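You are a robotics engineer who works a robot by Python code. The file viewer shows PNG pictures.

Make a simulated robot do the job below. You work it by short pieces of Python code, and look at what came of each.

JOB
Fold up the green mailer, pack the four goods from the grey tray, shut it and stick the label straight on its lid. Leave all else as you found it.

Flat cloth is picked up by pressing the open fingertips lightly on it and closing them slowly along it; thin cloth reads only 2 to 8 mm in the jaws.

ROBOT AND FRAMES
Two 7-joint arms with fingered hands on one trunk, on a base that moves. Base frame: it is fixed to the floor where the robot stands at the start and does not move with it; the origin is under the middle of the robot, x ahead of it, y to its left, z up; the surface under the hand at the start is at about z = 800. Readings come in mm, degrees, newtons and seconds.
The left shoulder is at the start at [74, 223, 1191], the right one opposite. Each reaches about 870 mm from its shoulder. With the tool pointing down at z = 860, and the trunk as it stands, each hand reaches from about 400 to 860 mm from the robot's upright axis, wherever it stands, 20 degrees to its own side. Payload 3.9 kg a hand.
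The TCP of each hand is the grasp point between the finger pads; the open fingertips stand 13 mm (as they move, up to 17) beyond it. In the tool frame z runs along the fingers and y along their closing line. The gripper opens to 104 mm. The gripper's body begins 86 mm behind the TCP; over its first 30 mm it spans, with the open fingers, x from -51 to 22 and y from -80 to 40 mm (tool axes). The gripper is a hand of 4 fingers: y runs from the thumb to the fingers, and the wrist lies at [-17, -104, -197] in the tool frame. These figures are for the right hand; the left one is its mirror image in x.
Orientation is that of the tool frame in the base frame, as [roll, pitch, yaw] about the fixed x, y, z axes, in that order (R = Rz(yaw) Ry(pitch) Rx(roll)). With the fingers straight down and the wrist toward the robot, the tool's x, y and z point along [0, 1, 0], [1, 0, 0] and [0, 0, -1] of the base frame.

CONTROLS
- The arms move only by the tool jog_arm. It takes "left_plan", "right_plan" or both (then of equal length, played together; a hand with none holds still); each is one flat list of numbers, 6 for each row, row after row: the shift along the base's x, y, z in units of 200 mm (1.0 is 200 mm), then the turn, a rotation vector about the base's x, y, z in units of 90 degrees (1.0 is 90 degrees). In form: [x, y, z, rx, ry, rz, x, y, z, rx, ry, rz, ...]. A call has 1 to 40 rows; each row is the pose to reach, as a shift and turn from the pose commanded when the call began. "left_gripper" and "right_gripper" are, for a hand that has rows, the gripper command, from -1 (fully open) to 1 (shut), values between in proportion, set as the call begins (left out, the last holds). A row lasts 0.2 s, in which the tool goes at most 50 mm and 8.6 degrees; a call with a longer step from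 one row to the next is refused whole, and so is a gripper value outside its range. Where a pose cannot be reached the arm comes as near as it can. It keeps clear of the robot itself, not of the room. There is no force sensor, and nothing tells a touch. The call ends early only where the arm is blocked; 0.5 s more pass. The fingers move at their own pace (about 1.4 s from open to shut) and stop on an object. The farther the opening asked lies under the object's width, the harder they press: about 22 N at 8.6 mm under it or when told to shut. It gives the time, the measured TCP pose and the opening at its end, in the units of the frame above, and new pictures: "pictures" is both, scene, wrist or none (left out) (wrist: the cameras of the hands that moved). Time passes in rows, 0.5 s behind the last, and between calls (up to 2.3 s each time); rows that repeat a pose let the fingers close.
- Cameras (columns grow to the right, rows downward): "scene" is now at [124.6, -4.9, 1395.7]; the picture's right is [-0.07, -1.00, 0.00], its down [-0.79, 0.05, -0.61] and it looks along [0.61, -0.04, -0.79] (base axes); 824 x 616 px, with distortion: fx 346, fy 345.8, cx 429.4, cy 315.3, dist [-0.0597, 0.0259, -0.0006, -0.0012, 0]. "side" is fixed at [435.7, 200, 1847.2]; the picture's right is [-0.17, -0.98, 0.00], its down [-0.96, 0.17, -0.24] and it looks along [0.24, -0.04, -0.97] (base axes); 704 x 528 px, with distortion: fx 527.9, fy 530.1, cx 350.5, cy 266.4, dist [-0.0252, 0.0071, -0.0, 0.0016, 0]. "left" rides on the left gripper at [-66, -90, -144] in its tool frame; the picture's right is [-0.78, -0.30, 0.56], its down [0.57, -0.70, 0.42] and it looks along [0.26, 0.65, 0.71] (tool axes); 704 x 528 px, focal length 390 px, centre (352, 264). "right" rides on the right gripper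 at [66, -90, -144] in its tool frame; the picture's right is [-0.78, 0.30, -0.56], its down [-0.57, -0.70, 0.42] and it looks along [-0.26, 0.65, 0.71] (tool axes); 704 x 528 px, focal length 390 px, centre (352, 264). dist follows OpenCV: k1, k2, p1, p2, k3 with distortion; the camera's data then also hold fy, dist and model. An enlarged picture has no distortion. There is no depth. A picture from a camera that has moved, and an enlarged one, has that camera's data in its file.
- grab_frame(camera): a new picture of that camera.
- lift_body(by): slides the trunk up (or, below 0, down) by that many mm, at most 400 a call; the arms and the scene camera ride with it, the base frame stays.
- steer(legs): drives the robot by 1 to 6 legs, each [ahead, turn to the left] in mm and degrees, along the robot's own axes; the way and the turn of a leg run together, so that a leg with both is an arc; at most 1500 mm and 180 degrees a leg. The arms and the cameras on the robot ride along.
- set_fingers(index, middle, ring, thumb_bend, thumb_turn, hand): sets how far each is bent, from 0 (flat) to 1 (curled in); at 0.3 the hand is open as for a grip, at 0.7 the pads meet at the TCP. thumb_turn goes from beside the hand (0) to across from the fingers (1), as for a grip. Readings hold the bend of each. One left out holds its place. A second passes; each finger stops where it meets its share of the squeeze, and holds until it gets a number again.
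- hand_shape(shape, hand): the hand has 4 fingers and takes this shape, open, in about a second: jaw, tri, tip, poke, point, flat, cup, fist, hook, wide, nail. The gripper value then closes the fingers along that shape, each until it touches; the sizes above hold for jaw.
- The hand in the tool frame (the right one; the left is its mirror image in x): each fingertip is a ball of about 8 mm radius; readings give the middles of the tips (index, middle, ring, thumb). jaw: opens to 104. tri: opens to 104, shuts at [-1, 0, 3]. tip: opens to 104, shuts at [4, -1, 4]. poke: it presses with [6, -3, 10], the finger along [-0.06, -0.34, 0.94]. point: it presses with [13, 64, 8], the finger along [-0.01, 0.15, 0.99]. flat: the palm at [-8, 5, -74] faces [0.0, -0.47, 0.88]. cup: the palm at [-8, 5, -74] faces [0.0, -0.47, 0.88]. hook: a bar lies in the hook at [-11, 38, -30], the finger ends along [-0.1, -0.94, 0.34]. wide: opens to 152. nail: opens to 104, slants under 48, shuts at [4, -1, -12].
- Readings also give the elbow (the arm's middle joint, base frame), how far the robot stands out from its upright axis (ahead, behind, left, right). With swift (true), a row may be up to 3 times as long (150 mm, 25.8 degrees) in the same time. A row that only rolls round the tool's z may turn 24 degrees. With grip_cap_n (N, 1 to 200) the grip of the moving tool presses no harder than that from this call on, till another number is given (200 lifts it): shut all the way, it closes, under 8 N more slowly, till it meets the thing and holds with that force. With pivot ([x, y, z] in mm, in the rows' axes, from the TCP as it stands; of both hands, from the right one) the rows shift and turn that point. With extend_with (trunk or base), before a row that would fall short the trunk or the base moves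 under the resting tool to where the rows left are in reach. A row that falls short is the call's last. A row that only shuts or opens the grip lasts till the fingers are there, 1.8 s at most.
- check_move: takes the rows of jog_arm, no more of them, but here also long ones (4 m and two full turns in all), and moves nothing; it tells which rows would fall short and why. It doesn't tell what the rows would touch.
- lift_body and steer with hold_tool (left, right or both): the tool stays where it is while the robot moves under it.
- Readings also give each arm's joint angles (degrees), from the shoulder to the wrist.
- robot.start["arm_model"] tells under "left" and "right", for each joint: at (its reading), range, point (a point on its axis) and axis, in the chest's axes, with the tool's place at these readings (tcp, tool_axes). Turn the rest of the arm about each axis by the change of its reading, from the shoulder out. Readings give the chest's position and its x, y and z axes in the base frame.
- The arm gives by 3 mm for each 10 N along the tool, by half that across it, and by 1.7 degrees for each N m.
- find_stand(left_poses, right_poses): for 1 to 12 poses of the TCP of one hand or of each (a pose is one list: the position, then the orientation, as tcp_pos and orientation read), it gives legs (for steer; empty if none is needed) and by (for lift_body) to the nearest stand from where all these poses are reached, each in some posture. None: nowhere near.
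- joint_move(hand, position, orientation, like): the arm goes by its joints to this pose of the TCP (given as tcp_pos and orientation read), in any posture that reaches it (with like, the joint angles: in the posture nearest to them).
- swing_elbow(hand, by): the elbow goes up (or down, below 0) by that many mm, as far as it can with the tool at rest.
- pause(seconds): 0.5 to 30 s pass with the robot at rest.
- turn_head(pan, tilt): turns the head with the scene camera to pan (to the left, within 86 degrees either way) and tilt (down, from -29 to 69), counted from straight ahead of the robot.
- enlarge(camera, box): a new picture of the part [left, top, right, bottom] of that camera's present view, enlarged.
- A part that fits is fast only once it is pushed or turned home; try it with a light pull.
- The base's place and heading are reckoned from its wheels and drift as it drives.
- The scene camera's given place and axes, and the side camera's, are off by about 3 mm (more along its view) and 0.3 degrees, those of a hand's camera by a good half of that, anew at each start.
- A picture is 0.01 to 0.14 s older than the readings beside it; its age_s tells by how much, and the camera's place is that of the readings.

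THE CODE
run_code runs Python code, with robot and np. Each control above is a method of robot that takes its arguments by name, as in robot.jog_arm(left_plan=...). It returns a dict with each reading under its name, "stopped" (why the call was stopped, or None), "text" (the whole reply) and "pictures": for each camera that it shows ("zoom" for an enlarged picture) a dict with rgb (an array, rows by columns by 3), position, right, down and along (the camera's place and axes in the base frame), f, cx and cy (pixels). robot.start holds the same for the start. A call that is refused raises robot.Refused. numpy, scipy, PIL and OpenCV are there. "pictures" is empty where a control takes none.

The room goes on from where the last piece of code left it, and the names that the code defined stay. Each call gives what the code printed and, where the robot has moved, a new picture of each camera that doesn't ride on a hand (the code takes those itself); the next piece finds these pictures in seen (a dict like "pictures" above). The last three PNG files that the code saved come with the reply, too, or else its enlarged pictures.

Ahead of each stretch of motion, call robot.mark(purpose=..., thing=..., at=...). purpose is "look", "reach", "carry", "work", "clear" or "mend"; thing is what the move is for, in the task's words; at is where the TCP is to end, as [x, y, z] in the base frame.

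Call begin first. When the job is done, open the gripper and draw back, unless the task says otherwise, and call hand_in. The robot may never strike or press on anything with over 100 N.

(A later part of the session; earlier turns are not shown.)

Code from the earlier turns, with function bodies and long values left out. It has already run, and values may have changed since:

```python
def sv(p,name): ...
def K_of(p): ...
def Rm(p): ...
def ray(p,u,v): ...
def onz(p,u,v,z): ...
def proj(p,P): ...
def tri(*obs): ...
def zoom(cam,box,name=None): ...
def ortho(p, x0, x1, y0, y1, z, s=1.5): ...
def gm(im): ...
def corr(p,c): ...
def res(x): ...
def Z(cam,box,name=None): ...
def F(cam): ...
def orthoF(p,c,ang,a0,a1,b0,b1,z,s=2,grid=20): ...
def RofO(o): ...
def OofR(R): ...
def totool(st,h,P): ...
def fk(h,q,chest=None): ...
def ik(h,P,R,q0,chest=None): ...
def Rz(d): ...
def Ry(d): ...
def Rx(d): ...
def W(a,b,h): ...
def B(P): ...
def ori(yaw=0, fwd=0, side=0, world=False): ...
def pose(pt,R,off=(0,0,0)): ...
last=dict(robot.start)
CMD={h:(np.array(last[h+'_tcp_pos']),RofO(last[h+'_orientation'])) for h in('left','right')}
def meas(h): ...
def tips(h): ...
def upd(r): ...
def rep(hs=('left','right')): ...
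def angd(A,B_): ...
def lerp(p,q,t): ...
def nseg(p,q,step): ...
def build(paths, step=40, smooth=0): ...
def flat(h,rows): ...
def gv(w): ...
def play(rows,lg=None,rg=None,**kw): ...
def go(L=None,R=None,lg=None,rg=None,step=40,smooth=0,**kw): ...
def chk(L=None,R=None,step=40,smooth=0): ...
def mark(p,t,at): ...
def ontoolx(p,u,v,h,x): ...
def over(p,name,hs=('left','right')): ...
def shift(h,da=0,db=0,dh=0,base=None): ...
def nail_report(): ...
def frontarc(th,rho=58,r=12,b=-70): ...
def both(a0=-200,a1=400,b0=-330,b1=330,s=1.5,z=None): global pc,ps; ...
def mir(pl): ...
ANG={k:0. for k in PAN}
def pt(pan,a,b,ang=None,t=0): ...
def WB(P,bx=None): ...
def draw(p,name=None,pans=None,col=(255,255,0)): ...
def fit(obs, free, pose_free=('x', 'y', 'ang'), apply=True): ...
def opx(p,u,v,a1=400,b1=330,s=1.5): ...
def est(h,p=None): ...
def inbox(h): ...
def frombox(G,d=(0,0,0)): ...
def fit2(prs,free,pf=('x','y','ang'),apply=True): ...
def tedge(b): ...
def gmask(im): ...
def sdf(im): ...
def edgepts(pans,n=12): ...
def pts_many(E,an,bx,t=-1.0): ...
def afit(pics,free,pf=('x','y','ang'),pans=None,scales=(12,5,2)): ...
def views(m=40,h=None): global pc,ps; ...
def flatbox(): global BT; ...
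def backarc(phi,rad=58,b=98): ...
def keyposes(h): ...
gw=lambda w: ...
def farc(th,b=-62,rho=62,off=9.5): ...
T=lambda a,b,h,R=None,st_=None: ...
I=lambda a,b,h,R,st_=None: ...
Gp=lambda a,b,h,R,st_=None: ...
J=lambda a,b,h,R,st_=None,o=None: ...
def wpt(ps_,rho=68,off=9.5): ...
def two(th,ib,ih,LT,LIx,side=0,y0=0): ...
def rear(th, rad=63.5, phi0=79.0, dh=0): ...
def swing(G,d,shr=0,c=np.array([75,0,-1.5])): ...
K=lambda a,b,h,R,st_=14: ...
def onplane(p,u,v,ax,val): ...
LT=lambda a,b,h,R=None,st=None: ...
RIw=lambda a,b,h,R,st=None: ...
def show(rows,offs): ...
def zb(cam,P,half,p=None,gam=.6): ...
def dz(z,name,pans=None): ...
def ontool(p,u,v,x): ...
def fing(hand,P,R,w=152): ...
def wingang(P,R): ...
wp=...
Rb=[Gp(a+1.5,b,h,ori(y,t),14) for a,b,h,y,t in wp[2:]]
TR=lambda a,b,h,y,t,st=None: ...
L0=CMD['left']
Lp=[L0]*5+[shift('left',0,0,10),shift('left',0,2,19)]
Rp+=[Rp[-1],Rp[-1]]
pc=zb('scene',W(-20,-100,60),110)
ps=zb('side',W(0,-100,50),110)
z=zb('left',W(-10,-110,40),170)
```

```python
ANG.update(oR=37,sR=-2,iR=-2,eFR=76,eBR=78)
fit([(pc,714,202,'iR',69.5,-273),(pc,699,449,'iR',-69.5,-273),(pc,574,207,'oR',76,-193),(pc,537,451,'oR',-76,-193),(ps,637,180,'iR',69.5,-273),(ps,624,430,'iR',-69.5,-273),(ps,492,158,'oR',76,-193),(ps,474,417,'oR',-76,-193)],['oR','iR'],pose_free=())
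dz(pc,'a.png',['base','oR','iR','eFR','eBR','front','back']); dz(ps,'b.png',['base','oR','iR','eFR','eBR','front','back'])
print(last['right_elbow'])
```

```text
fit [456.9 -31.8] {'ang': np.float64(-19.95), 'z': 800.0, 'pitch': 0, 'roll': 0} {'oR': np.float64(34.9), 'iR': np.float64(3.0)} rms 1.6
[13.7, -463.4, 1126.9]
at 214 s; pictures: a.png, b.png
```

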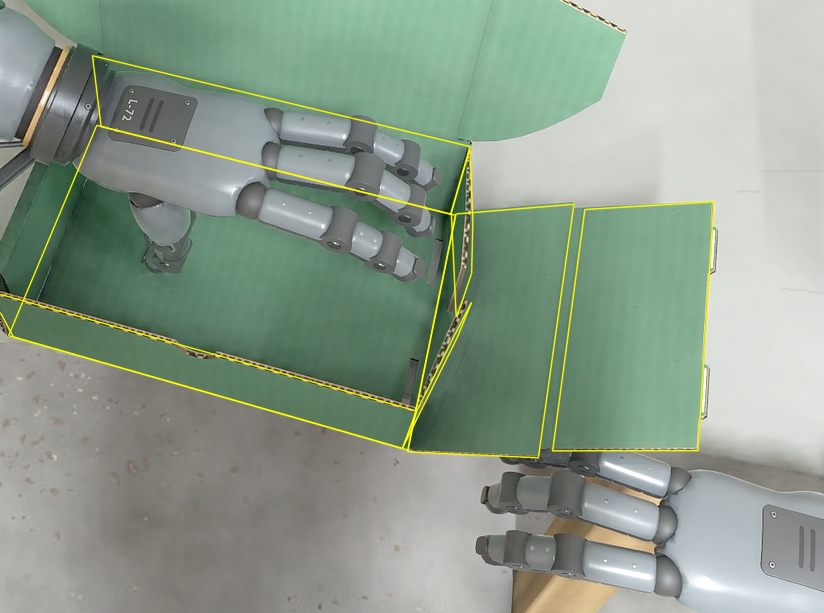

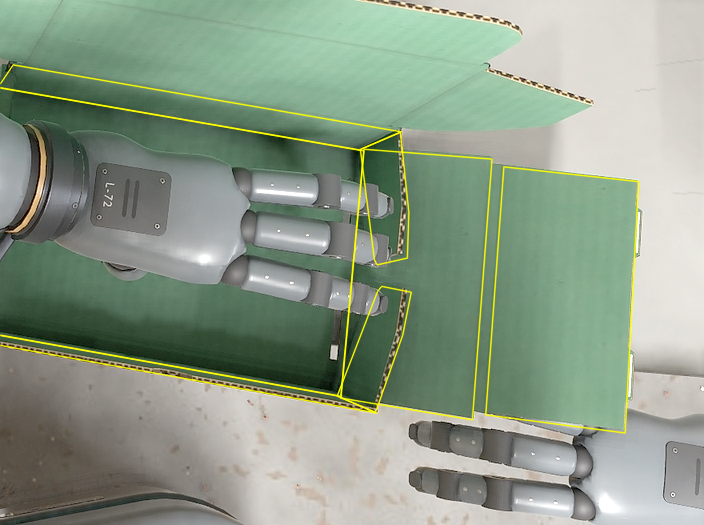

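```python
Lp=[TR(-12,-18,54,-90,27,40),TR(-12,8,44,-90,15,40),TR(-12,30,32,-90,5,40),TR(-12,36,22,-90,0,20),TR(-12,36,12,-90,0,10),TR(-12,36,4,-90,0,8)]
Rp=[TR(-100,-241,-47,90,31,20),TR(-100,-249,-38,90,32,7),TR(-98,-255,-22,90,33,9),TR(-88,-255,-8,90,33,20),TR(-68,-255,-6,90,33,22),TR(-52,-255,-5,90,33,20)]
chk(L=Lp,R=Rp)
mark('reach','right inner wall of the green mailer',Rp[-1][0])
go(L=Lp,R=Rp,lg=gw(30),rg=gw(57),smooth=1)
rep()
pc=zb('scene',W(-20,-100,60),110); dz(pc,'a.png',['base','oR','iR'])
ps=zb('side',W(0,-100,50),110); dz(ps,'b.png',['base','oR','iR'])
sv(F('right'),'c.png')
```

```text
8 rows: every row is in reach
left fingertips at the last pose, as now bent (base frame): [[415.0, -65.0, 819.0], [440.0, -75.0, 818.0], [464.0, -83.0, 821.0], [485.0, 87.0, 820.0]]
right fingertips at the last pose, as now bent (base frame): [[328.0, -191.0, 852.0], [353.0, -198.0, 852.0], [376.0, -209.0, 855.0], [294.0, -327.0, 761.0]]
t 217.0 stopped None
left tcp [458.7   7.4 815. ] box [-11.7  37.5  15. ] meas-cmd(box) [ 0.3  1.5 11. ] rot [-0.2  0.1  0.3] w 34.7 [0.57, 0.63, 0.58, 0.55, 1.0]
   tips box [[-20.1, 12.4, 12.3], [-0.8, 18.9, 12.4], [19.2, 13.5, 14.1], [-12.1, 61.0, 12.6]] q [81.2, 34.3, -128.0, 79.5, -5.2, 30.2, 61.6]
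right tcp [ 319.9 -254.   796.1] box [ -53.  -255.6   -3.9] meas-cmd(box) [-1.  -0.6  1.1] rot [-0.1 -0.2 -0.3] w 57.4 [0.48, 0.48, 0.48, 0.47, 1.0]
   tips box [[-62.9, -222.4, 13.0], [-42.2, -222.7, 12.8], [-19.9, -225.2, 16.9], [-53.8, -285.6, -26.6]] q [-16.0, 66.4, -41.9, 89.4, -16.9, 50.4, 37.4]
at 217 s; pictures: scene, side, a.png, b.png, c.png
```

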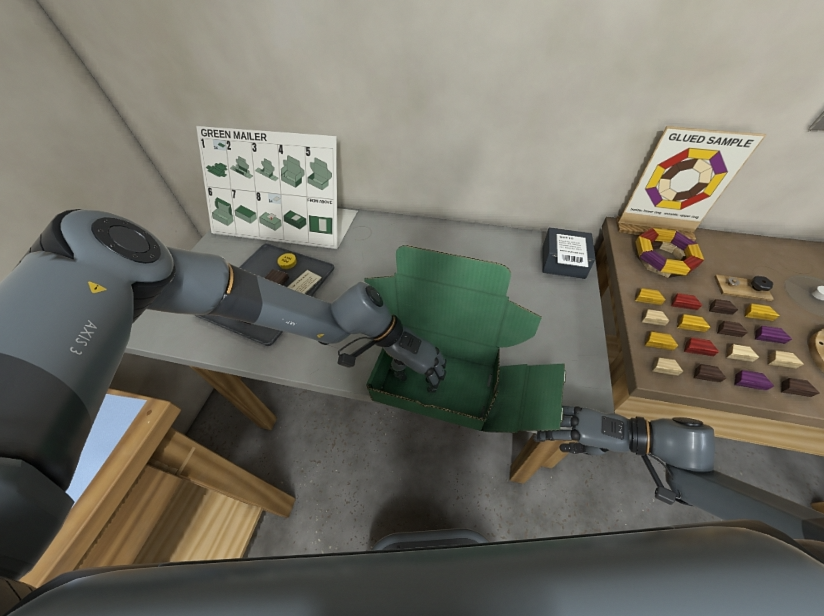

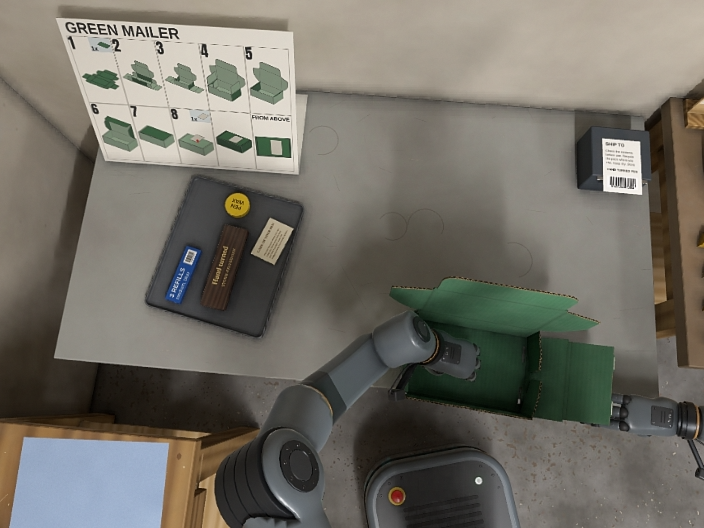

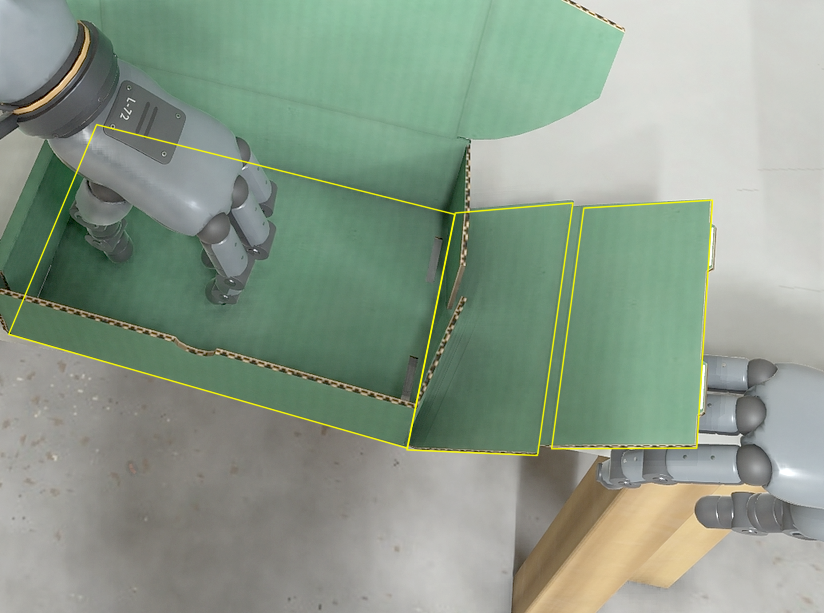

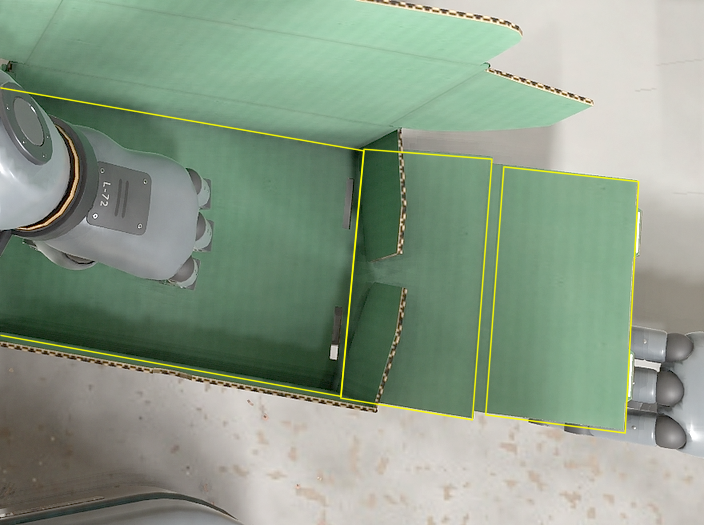

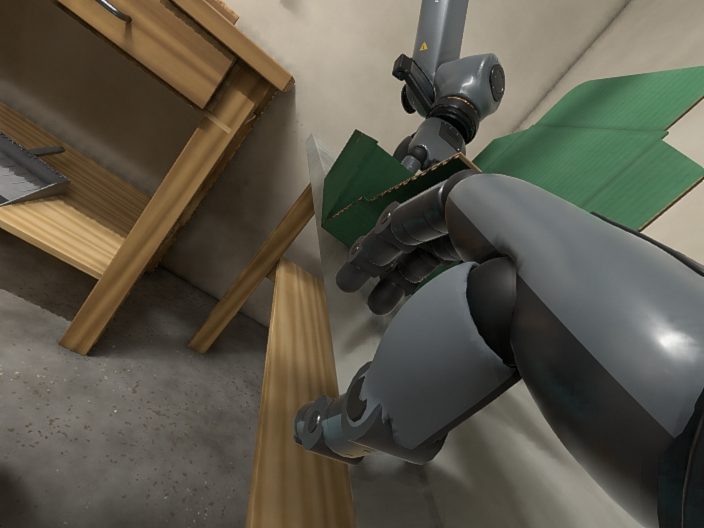

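```python
RMJ=np.array([-11,50,-41.]); RM5=np.array([-11,37,4.])
def mj(th,rho,tilt,st=25,a=-41):
    t=np.radians(th); return pose(W(a,-117-rho*np.cos(t)-13.5*np.sin(t),-1.5+rho*np.sin(t)-13.5*np.cos(t)),ori(90,tilt),RMJ)+(st,)
def tp(th,rho,tilt,st=25,a=-41):
    t=np.radians(th); return pose(W(a,-117-rho*np.cos(t)-10.5*np.sin(t),-1.5+rho*np.sin(t)-10.5*np.cos(t)),ori(90,tilt),RM5)+(st,)
def rl(ph,rho,tilt,st=20,a=-41):
    f=np.radians(ph); Hb=-117+7*np.sin(f/2); Hh=74.5+7*np.cos(f/2); o=10.5+2*np.sin(f)**2
    return pose(W(a,Hb+rho*np.sin(f)-o*np.cos(f),Hh+rho*np.cos(f)+o*np.sin(f)),ori(90,tilt),RM5)+(st,)
Rp=[mj(36,133,33),mj(45,136,33),mj(55,141,33),mj(64,147,33),tp(74,112,33),tp(83,124,30),rl(2,50,26),rl(22,52,21),rl(42,53,16),rl(62,53,11),rl(82,54,6),rl(100,55,2),rl(115,56,0),pose(W(-41,-56,48),ori(90,0),RM5)+(14,),pose(W(-41,-56,40),ori(90,0),RM5)+(14,)]
for p in Rp: print('tip',B(p[0]+p[1]@RM5).round(0),'mid',B(p[0]+p[1]@RMJ).round(0),'thumb',B(p[0]+p[1]@[0,-37,2.5]).round(0))
chk(R=Rp)
```

```text
tip [ -41. -219.   21.] mid [ -41. -233.   66.] thumb [ -52. -282.  -18.]
tip [ -41. -209.   40.] mid [ -41. -223.   85.] thumb [ -52. -272.    1.]
tip [ -41. -195.   61.] mid [ -41. -209.  106.] thumb [ -52. -258.   22.]
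tip [ -41. -180.   80.] mid [ -41. -194.  125.] thumb [ -52. -243.   41.]
tip [ -41. -158.  103.] mid [ -41. -172.  148.] thumb [ -52. -221.   64.]
tip [ -41. -143.  120.] mid [ -41. -154.  166.] thumb [ -52. -207.   85.]
tip [ -41. -126.  132.] mid [ -41. -134.  178.] thumb [ -52. -193.  101.]
tip [ -41. -106.  134.] mid [ -41. -110.  180.] thumb [ -52. -176.  109.]
tip [-41. -87. 128.] mid [-41. -87. 175.] thumb [ -52. -159.  109.]
tip [-41. -72. 116.] mid [-41. -68. 163.] thumb [ -52. -145.  103.]
tip [-41. -61. 100.] mid [-41. -52. 146.] thumb [ -52. -134.   93.]
tip [-41. -55.  82.] mid [-41. -44. 127.] thumb [ -52. -129.   81.]
tip [-41. -55.  66.] mid [-41. -42. 111.] thumb [ -52. -129.   67.]
tip [-41. -56.  48.] mid [-41. -43.  93.] thumb [ -52. -130.   49.]
tip [-41. -56.  40.] mid [-41. -43.  85.] thumb [ -52. -130.   41.]
19 rows: every row is in reach
right fingertips at the last pose, as now bent (base frame): [[379.0, -64.0, 840.0], [399.0, -71.0, 840.0], [420.0, -78.0, 844.0], [364.0, -136.0, 841.0]]
at 217 s; pictures: scene, side
```

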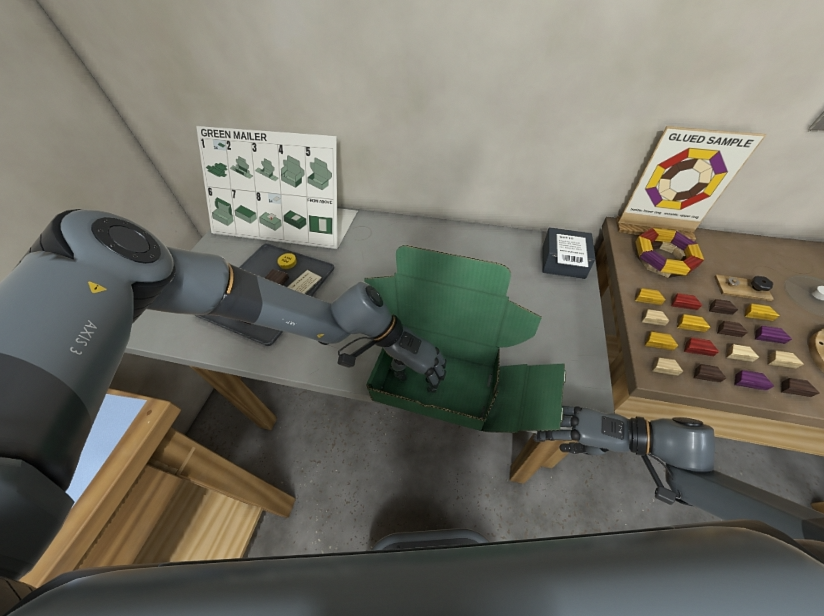

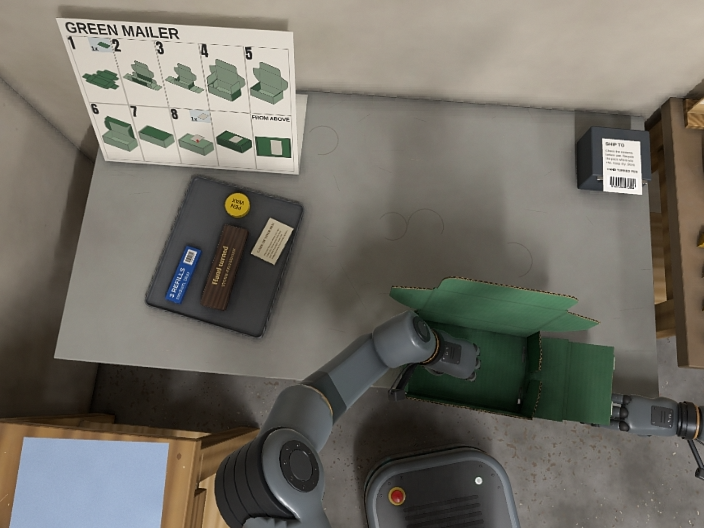

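```python
Rp=[mj(36,133,33),mj(45,136,33),mj(55,141,33),mj(64,147,33),tp(74,112,33),tp(83,124,30),rl(2,50,26),rl(22,52,21),rl(42,52,16),rl(62,51,11),rl(82,49,6)]
mark('work','right inner wall of the green mailer',Rp[-1][0])
go(R=Rp,smooth=1)
rep()
ANG.update(oR=90,sR=41,iR=41,eFR=90,eBR=90)
pc=zb('scene',W(-20,-100,60),70); dz(pc,'a.png',['base','oR','iR'])
ps=zb('side',W(0,-100,50),70); dz(ps,'b.png',['base','oR','iR'])
z=zb('right',W(-60,-100,60),170); dz(z,'c.png',['oR','sR','iR'])
```

```text
t 220.4 stopped None
left tcp [458.7   7.3 814.9] box [-11.7  37.4  14.9] meas-cmd(box) [ 0.3  1.4 10.9] rot [-0.1 -0.3  0.7] w 32.8 [0.59, 0.59, 0.59, 0.57, 1.0]
   tips box [[-19.8, 14.1, 11.3], [-0.3, 14.7, 11.1], [19.7, 14.5, 13.9], [-11.0, 64.1, 11.9]] q [81.6, 34.7, -128.1, 80.2, -5.4, 29.7, 61.9]
right tcp [ 372.1 -112.5  899.3] box [ -52.2 -104.8   99.3] meas-cmd(box) [-0.2 -1.9  0.2] rot [ 0.3 -0.4  0.2] w 57.7 [0.48, 0.48, 0.48, 0.47, 1.0]
   tips box [[-62.3, -67.6, 99.6], [-41.2, -67.5, 99.5], [-19.3, -68.1, 104.3], [-52.9, -141.7, 92.4]] q [53.9, 81.6, -95.8, 119.0, -68.7, 11.6, 125.5]
at 220 s; pictures: scene, side, a.png, b.png, c.png
```

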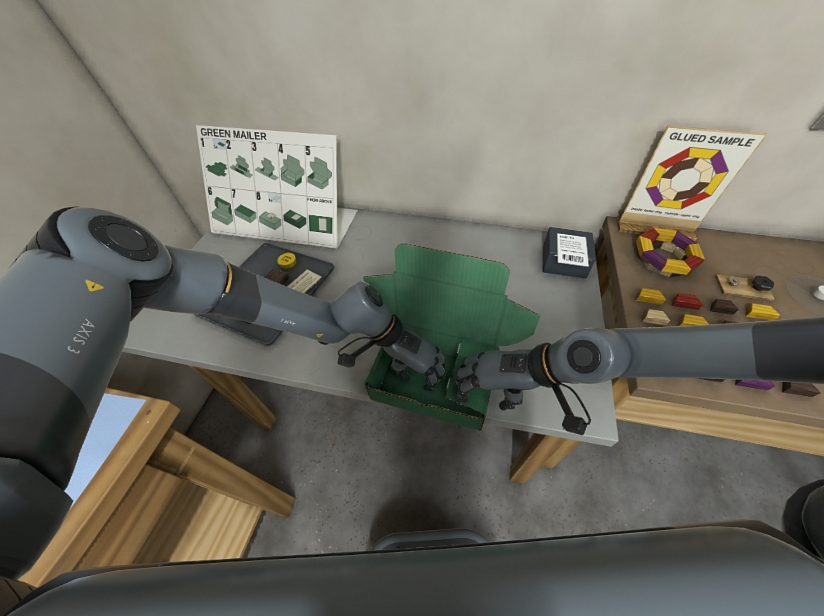

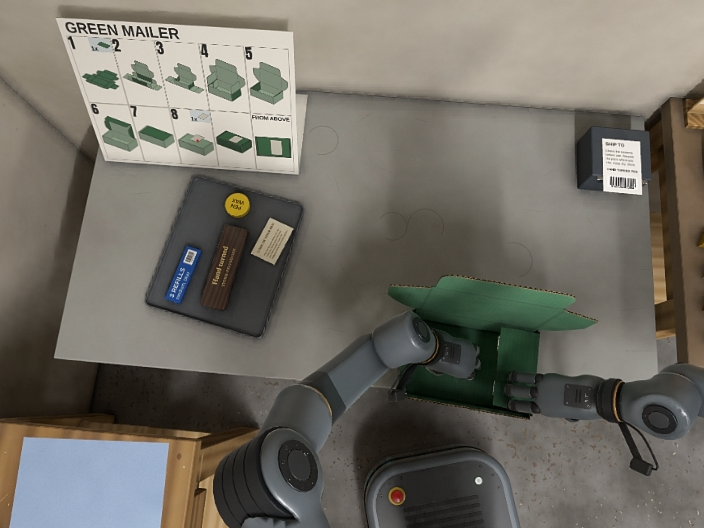

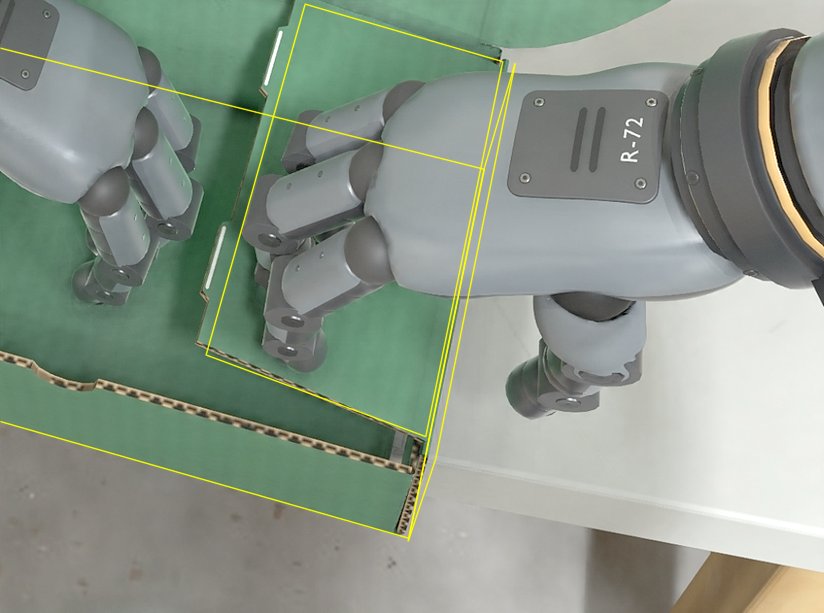

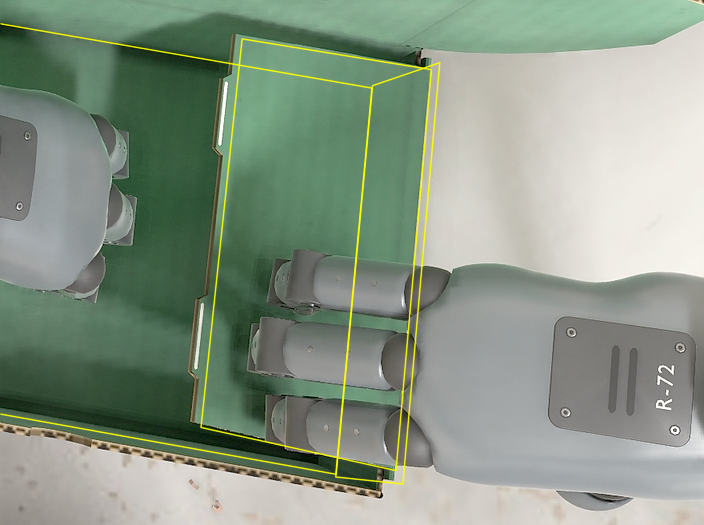

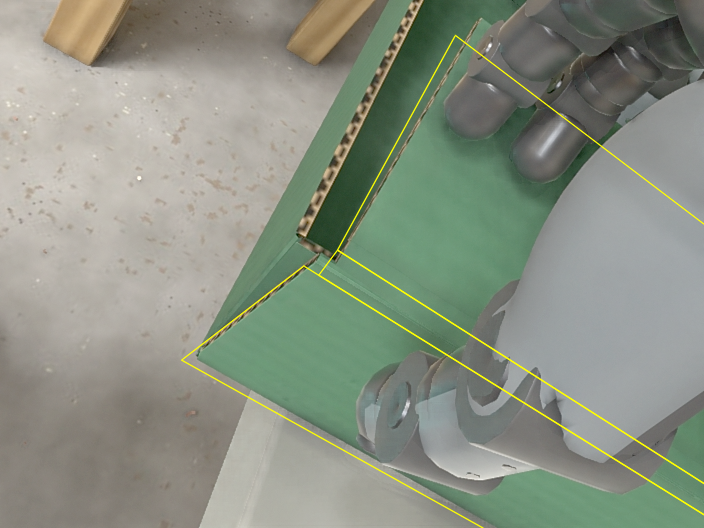

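```python
obs=[(ps,234,35,'iR',69.5,-273),(ps,193,421,'iR',-69.5,-273),(pc,197,343,'iR',-69.5,-273),(pc,403,532,'oR',-76,-117),(z,199,357,'oR',-76,-117),(z,483,20,'iR',-69.5,-273),(z,319,255,'oR',-76,-193),(z,301,236,'front',-150.5,-114),(ps,381,495,'front',-150.5,-114),(pc,416,469,'front',-150.5,-114)]
fit(obs,['oR','iR','front'])
views(80)
afit([ps,pc],['back','lid'],pf=(),pans=['back','lid','tuck','wL','wR'])
draw(ps,'a.png'); draw(pc,'b.png'); print(B(tips('right')).round(1))
```

```text
fit [459.2 -28.6] {'ang': np.float64(-19.23), 'z': 800.0, 'pitch': 0, 'roll': 0} {'oR': np.float64(91.2), 'iR': np.float64(34.5), 'front': np.float64(84.0)} rms 1.4
afit [459.2 -28.6] {'ang': -19.2, 'z': 800.0, 'pitch': 0.0, 'roll': 0.0} {'back': 89.6, 'lid': -4.9} inliers 0.68
[[ -64.2  -70.6   99.6]
 [ -43.1  -70.8   99.5]
 [ -21.2  -71.6  104.3]
 [ -55.7 -144.9   92.4]]
at 220 s; pictures: a.png, b.png
```

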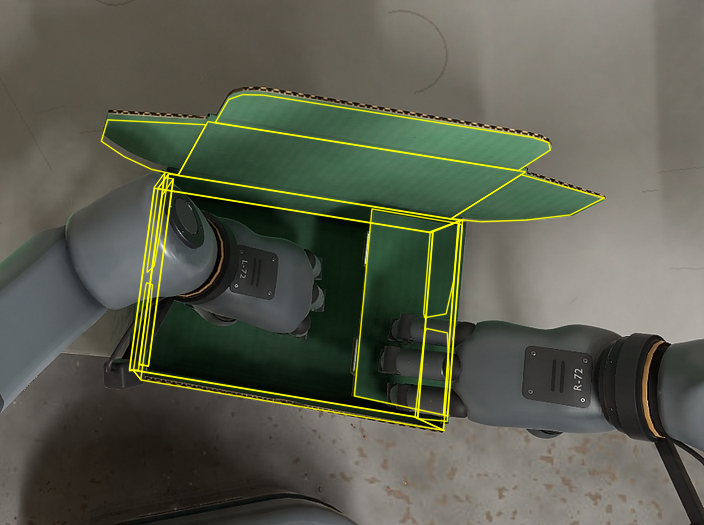

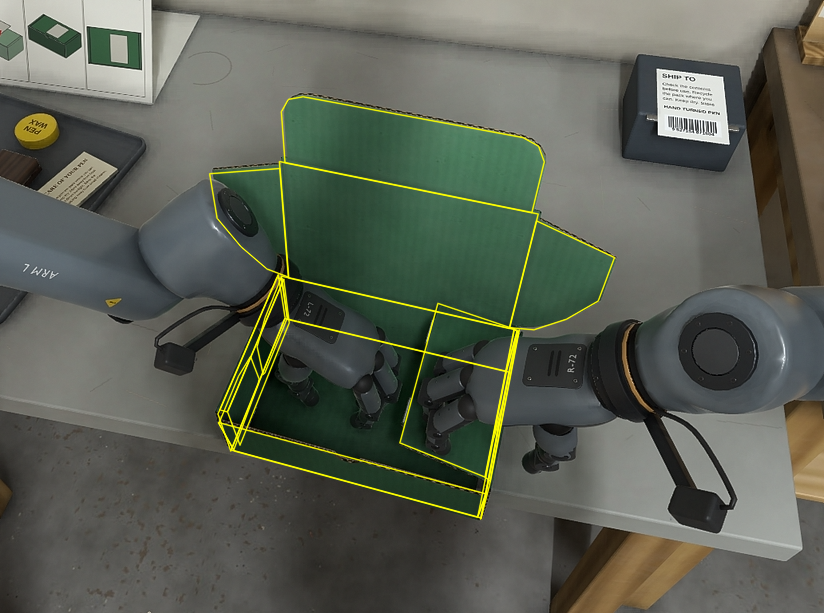

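```python
Rp=[rl(92,47,4,a=-42),rl(104,48,2,a=-41),rl(116,51,0,a=-40),pose(W(-40,-57,50),ori(90,0),RM5)+(14,),pose(W(-40,-56,40),ori(90,0),RM5)+(14,)]
mark('work','right inner wall of the green mailer',Rp[-1][0])
go(R=Rp,smooth=1)
rep()
ANG.update(oR=90,sR=65,iR=65)
pc=zb('scene',W(-20,-100,60),70); dz(pc,'a.png',['base','oR','iR'])
z=zb('right',W(-60,-100,40),170); dz(z,'b.png',['oR','sR','iR'])
z=zb('left',W(-40,-100,40),150); dz(z,'c.png',['oR','sR','iR'])
```

```text
t 222.3 stopped None
left tcp [461.3  10.4 815.6] box [-10.8  37.5  15.6] meas-cmd(box) [ 1.8  5.2 11.6] rot [ 0.3 -0.5  0.7] w 28.0 [0.6, 0.59, 0.59, 0.6, 1.0]
   tips box [[-20.0, 16.6, 11.2], [0.3, 14.7, 11.6], [20.3, 14.2, 14.4], [-11.4, 60.6, 13.5]] q [82.1, 34.6, -128.5, 80.3, -5.6, 29.5, 62.2]
right tcp [380.1 -97.4 847. ] box [-52. -91.  47.] meas-cmd(box) [-1.  2.  3.] rot [ 0.4 -0.4 -0.2] w 58.2 [0.48, 0.47, 0.48, 0.47, 1.0]
   tips box [[-61.9, -53.9, 43.5], [-40.8, -53.5, 43.3], [-18.9, -54.2, 48.1], [-52.9, -128.5, 44.0]] q [64.6, 68.8, -107.1, 109.5, -84.9, 10.5, 147.5]
at 222 s; pictures: scene, side, a.png, b.png, c.png
```

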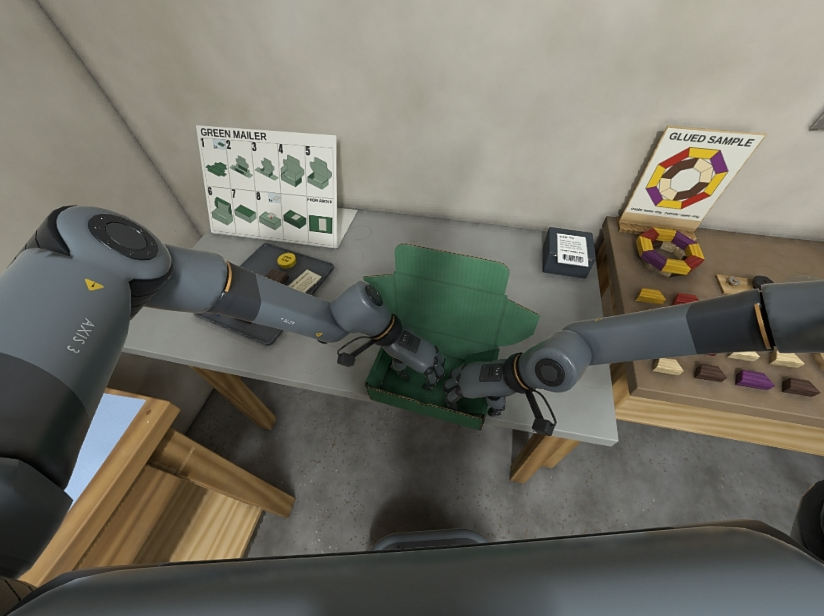

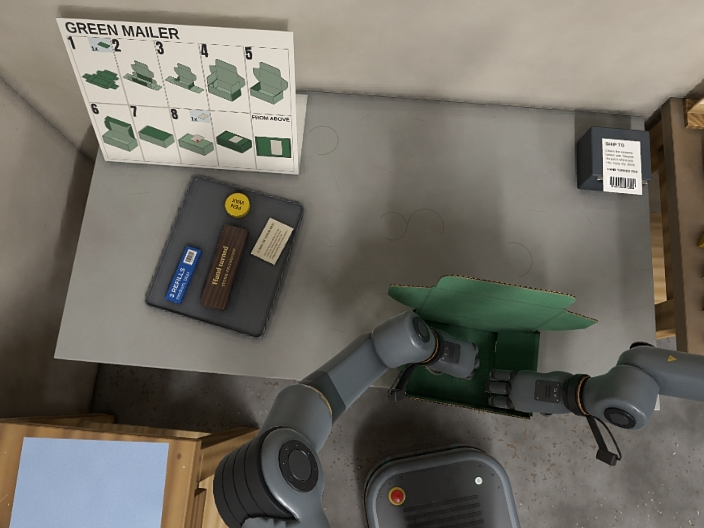

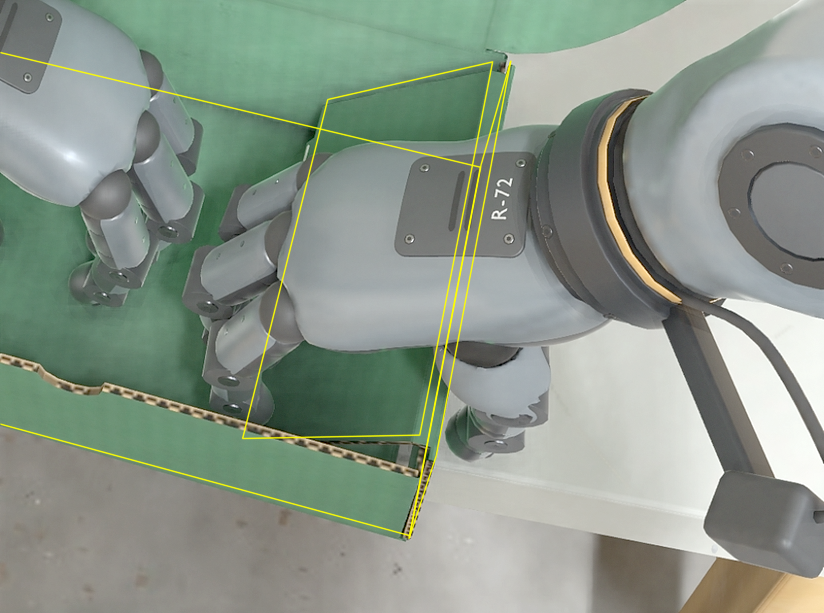

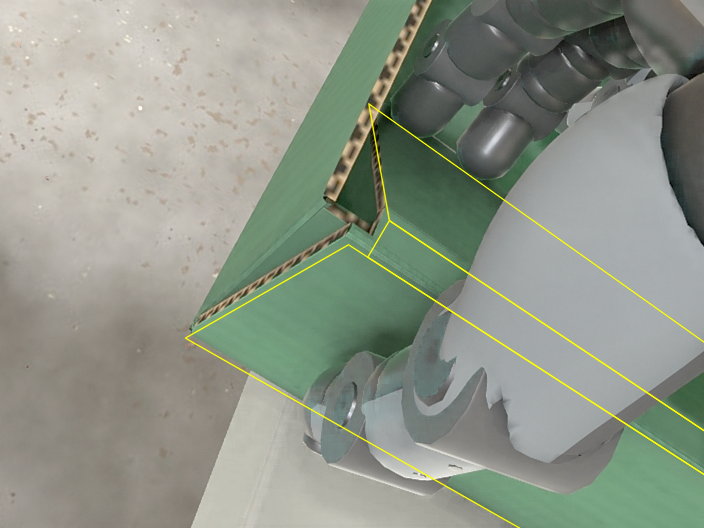

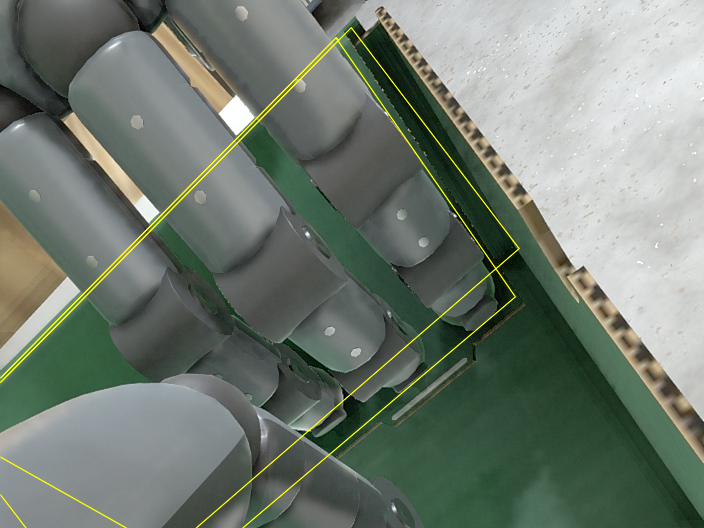

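```python
mark('work','right inner wall of the green mailer',CMD['right'][0])
r=upd(robot.set_fingers(index=.9,middle=.9,ring=.9,hand='right'))
rep()
ANG.update(oR=90,sR=90,iR=90)
z=zb('right',W(-60,-100,40),170); dz(z,'b.png',['oR','sR','iR'])
z=zb('left',W(-40,-100,30),120); dz(z,'c.png')
```

```text
t 223.6 stopped None
left tcp [461.3  10.5 815.5] box [-10.9  37.6  15.5] meas-cmd(box) [ 1.7  5.3 11.5] rot [-0.1 -0.3  0.6] w 28.9 [0.6, 0.59, 0.59, 0.59, 1.0]
   tips box [[-20.1, 16.6, 11.3], [0.2, 14.8, 11.7], [20.2, 14.3, 14.5], [-11.4, 60.7, 13.2]] q [81.8, 34.7, -128.2, 80.1, -5.4, 29.8, 61.9]
right tcp [380.  -97.5 847.2] box [-52.  -91.1  47.2] meas-cmd(box) [-1.   1.9  3.2] rot [ 0.4 -0.6  0. ] w 41.3 [0.63, 0.55, 0.72, 0.49, 1.0]
   tips box [[-60.0, -72.1, 44.0], [-40.7, -63.5, 43.2], [-21.9, -82.6, 54.3], [-52.8, -128.6, 44.1]] q [64.8, 68.7, -107.1, 109.5, -85.1, 10.6, 147.7]
at 225 s; pictures: scene, side, b.png, c.png
```

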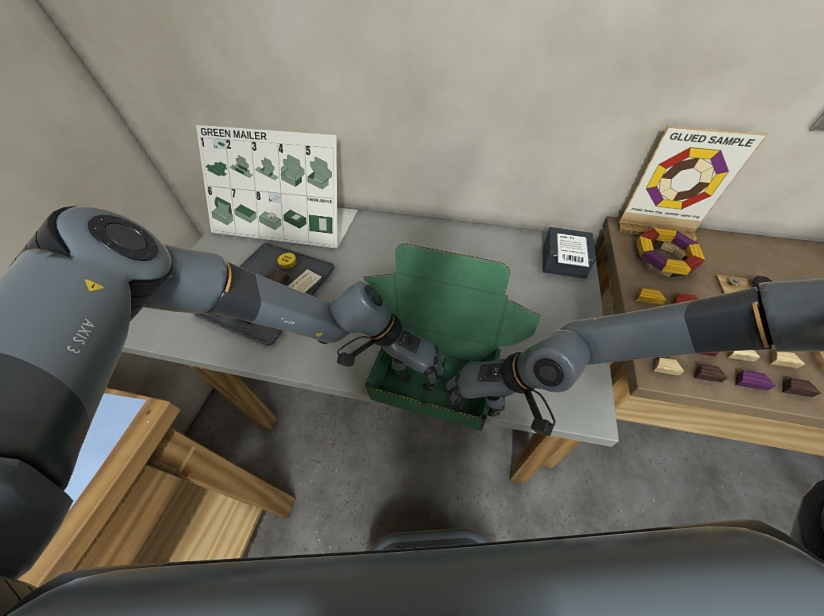

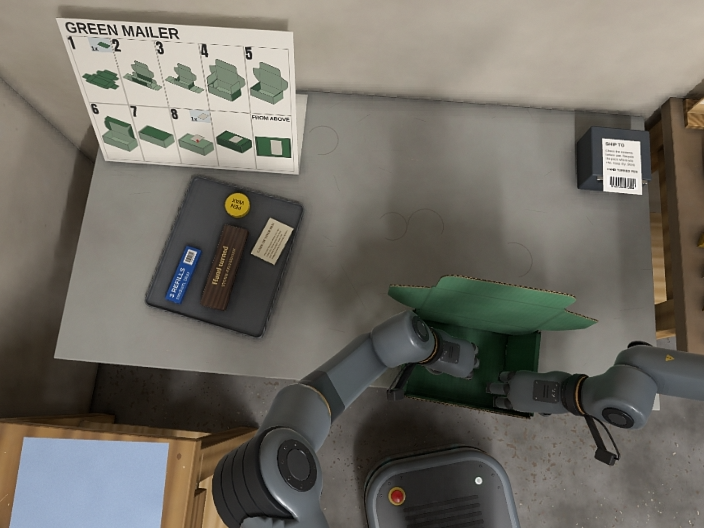

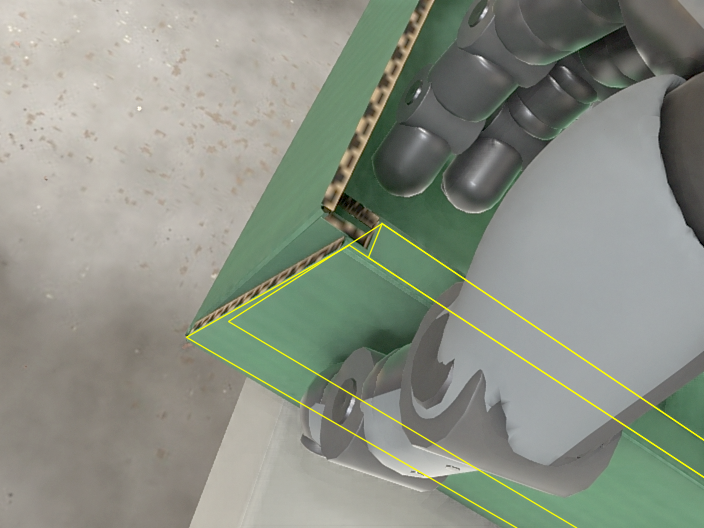

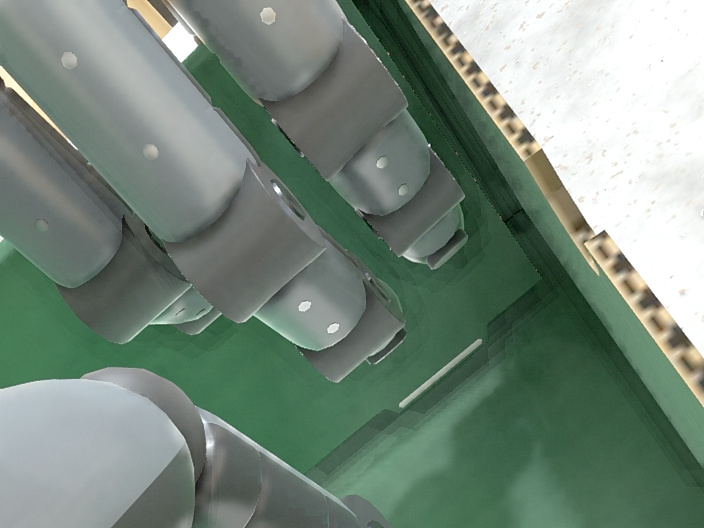

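```python
go(R=[(*shift('right',0,0,-13),1.7)])
rep(('right',))
z=zb('right',W(-60,-100,40),170); dz(z,'b.png',['oR','sR','iR'])
z=zb('left',W(-40,-100,30),120); dz(z,'c.png')
```

```text
t 226.6 stopped None
right tcp [380.9 -95.3 835.8] box [-51.9 -88.8  35.8] meas-cmd(box) [-0.9  4.2  4.8] rot [-0.6 -0.8  0.8] w 43.4 [0.63, 0.55, 0.84, 0.47, 0.99]
   tips box [[-60.1, -69.9, 32.3], [-41.0, -61.0, 31.4], [-22.6, -100.2, 67.3], [-50.8, -129.1, 33.5]] q [64.8, 66.7, -107.9, 107.6, -86.7, 10.3, 148.6]
at 227 s; pictures: scene, side, b.png, c.png
```

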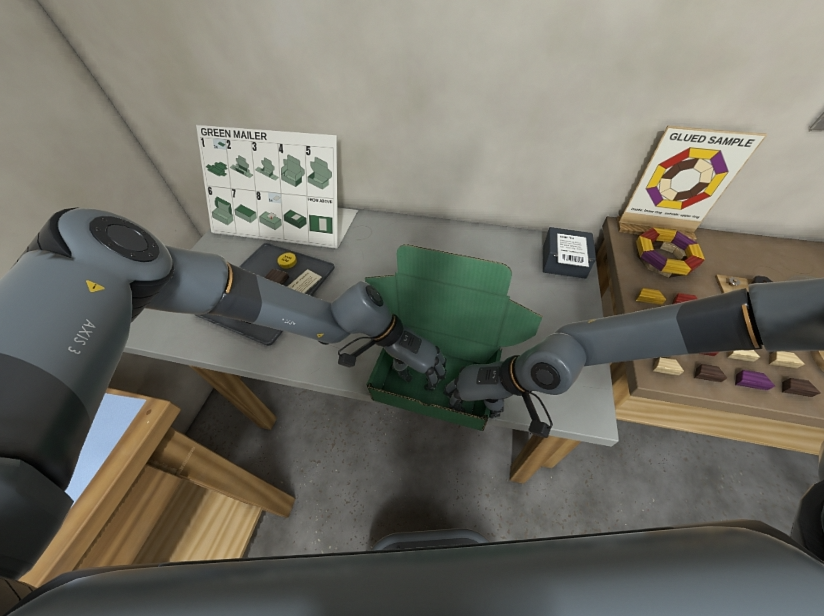

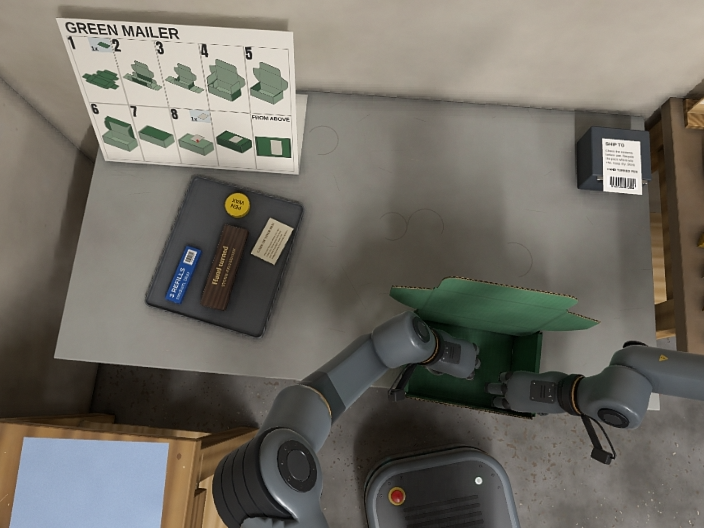

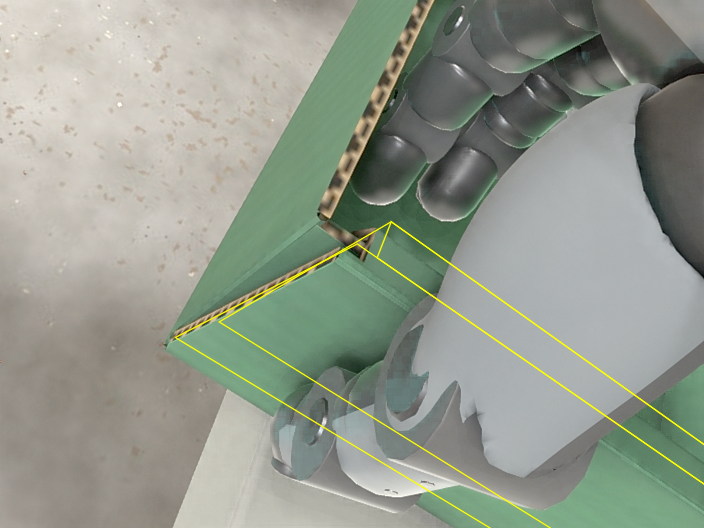

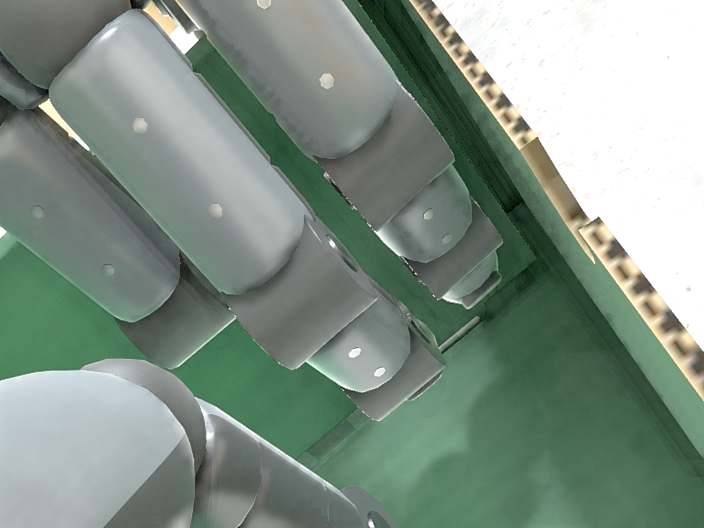

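```python
mark('work','right inner wall of the green mailer',shift('right',0,-20,0)[0])
go(R=[(*shift('right',0,-10,1),1.5)],rg=1)
rep()
z=zb('right',W(-60,-100,40),170); dz(z,'b.png',['oR','sR','iR'])
z=zb('left',W(-40,-100,30),120); dz(z,'c.png')
```

```text
t 229.2 stopped None
left tcp [459.    5.7 815.5] box [-11.4  32.3  15.5] meas-cmd(box) [ 1.2 -0.  11.5] rot [-0.2 -0.2  0.5] w 31.6 [0.59, 0.59, 0.59, 0.57, 1.0]
   tips box [[-19.9, 10.0, 10.5], [-0.4, 9.5, 11.7], [19.6, 8.9, 14.4], [-11.8, 56.7, 12.6]] q [81.5, 34.6, -127.9, 80.1, -5.3, 29.8, 61.8]
right tcp [ 376.2 -109.9  833.4] box [ -51.5 -104.1   33.4] meas-cmd(box) [-0.5 -1.1  1.4] rot [ 0.2 -0.5  0. ] w 13.4 [0.68, 0.68, 0.67, 0.6, 1.0]
   tips box [[-60.0, -93.5, 29.9], [-40.3, -94.8, 28.7], [-20.5, -91.4, 34.1], [-52.2, -127.9, 29.8]] q [60.9, 69.4, -105.7, 108.2, -82.0, 10.0, 141.5]
at 230 s; pictures: scene, side, b.png, c.png
```

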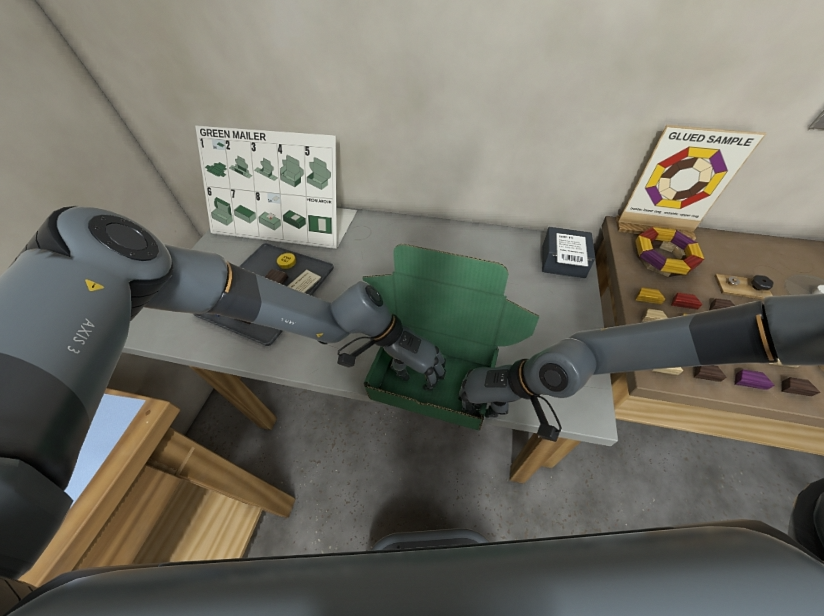

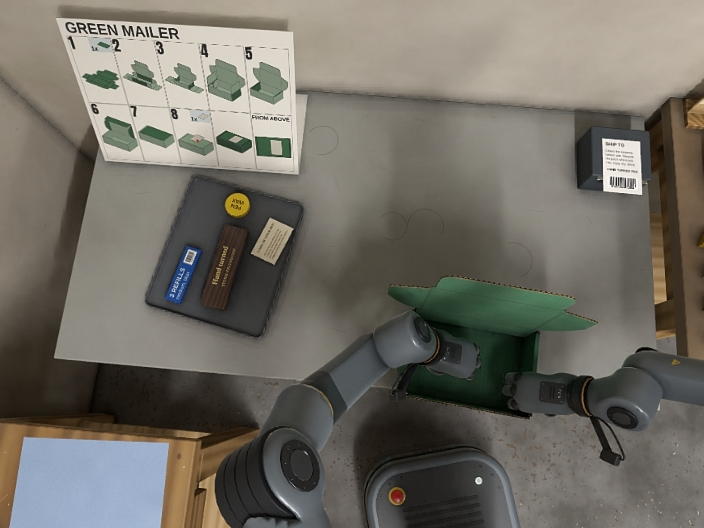

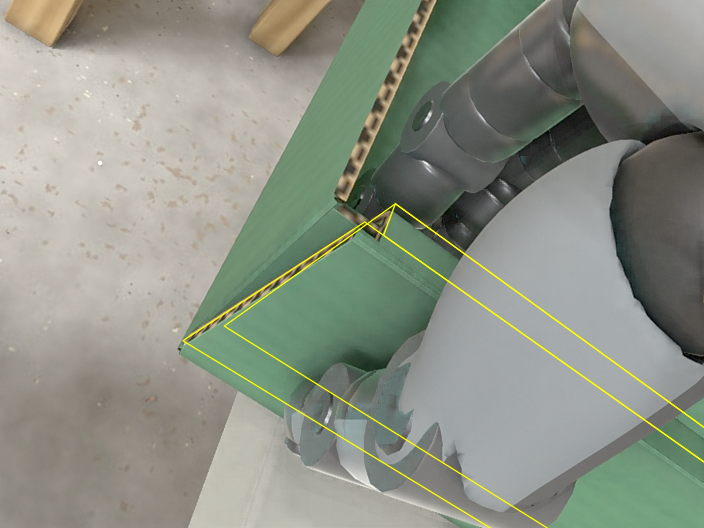

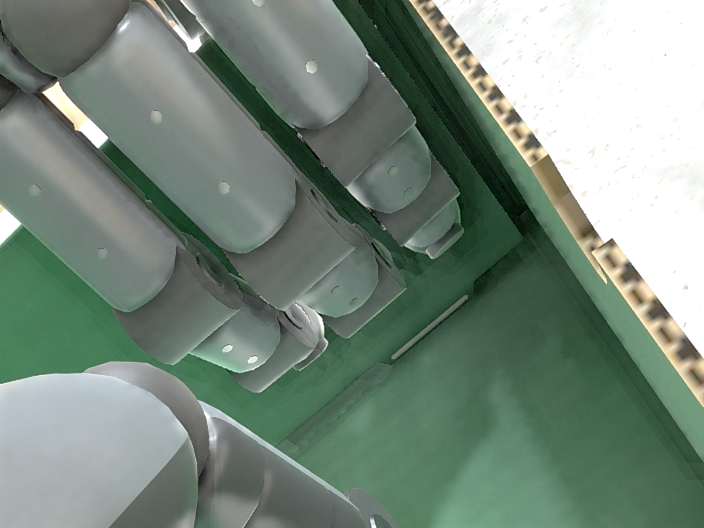

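```python
go(R=[(*shift('right',0,-10,0),1.7)],rg=1)
rep()
z=zb('right',W(-60,-100,40),170); dz(z,'b.png',['oR','sR','iR'])
z=zb('left',W(-40,-108,0),70); dz(z,'c.png')
```

```text
t 232.0 stopped None
left tcp [461.2   9.  816.1] box [-10.5  36.2  16.1] meas-cmd(box) [ 2.1  3.8 12.1] rot [-0.1 -0.2  0.5] w 30.7 [0.57, 0.59, 0.59, 0.58, 1.0]
   tips box [[-18.6, 12.2, 11.9], [0.6, 13.3, 12.2], [20.6, 12.8, 15.0], [-10.3, 59.7, 13.1]] q [81.7, 34.7, -128.1, 80.1, -5.4, 29.9, 61.9]
right tcp [ 375.  -113.9  832.7] box [ -51.4 -108.3   32.7] meas-cmd(box) [-0.4  4.7  0.7] rot [ 0.3 -0.5  0.1] w 4.6 [0.71, 0.71, 0.71, 0.62, 1.0]
   tips box [[-58.5, -102.8, 30.5], [-40.5, -102.8, 29.5], [-21.1, -101.1, 35.0], [-50.7, -122.8, 30.1]] q [58.8, 70.7, -104.5, 108.7, -80.0, 10.0, 137.8]
at 232 s; pictures: scene, side, b.png, c.png
```

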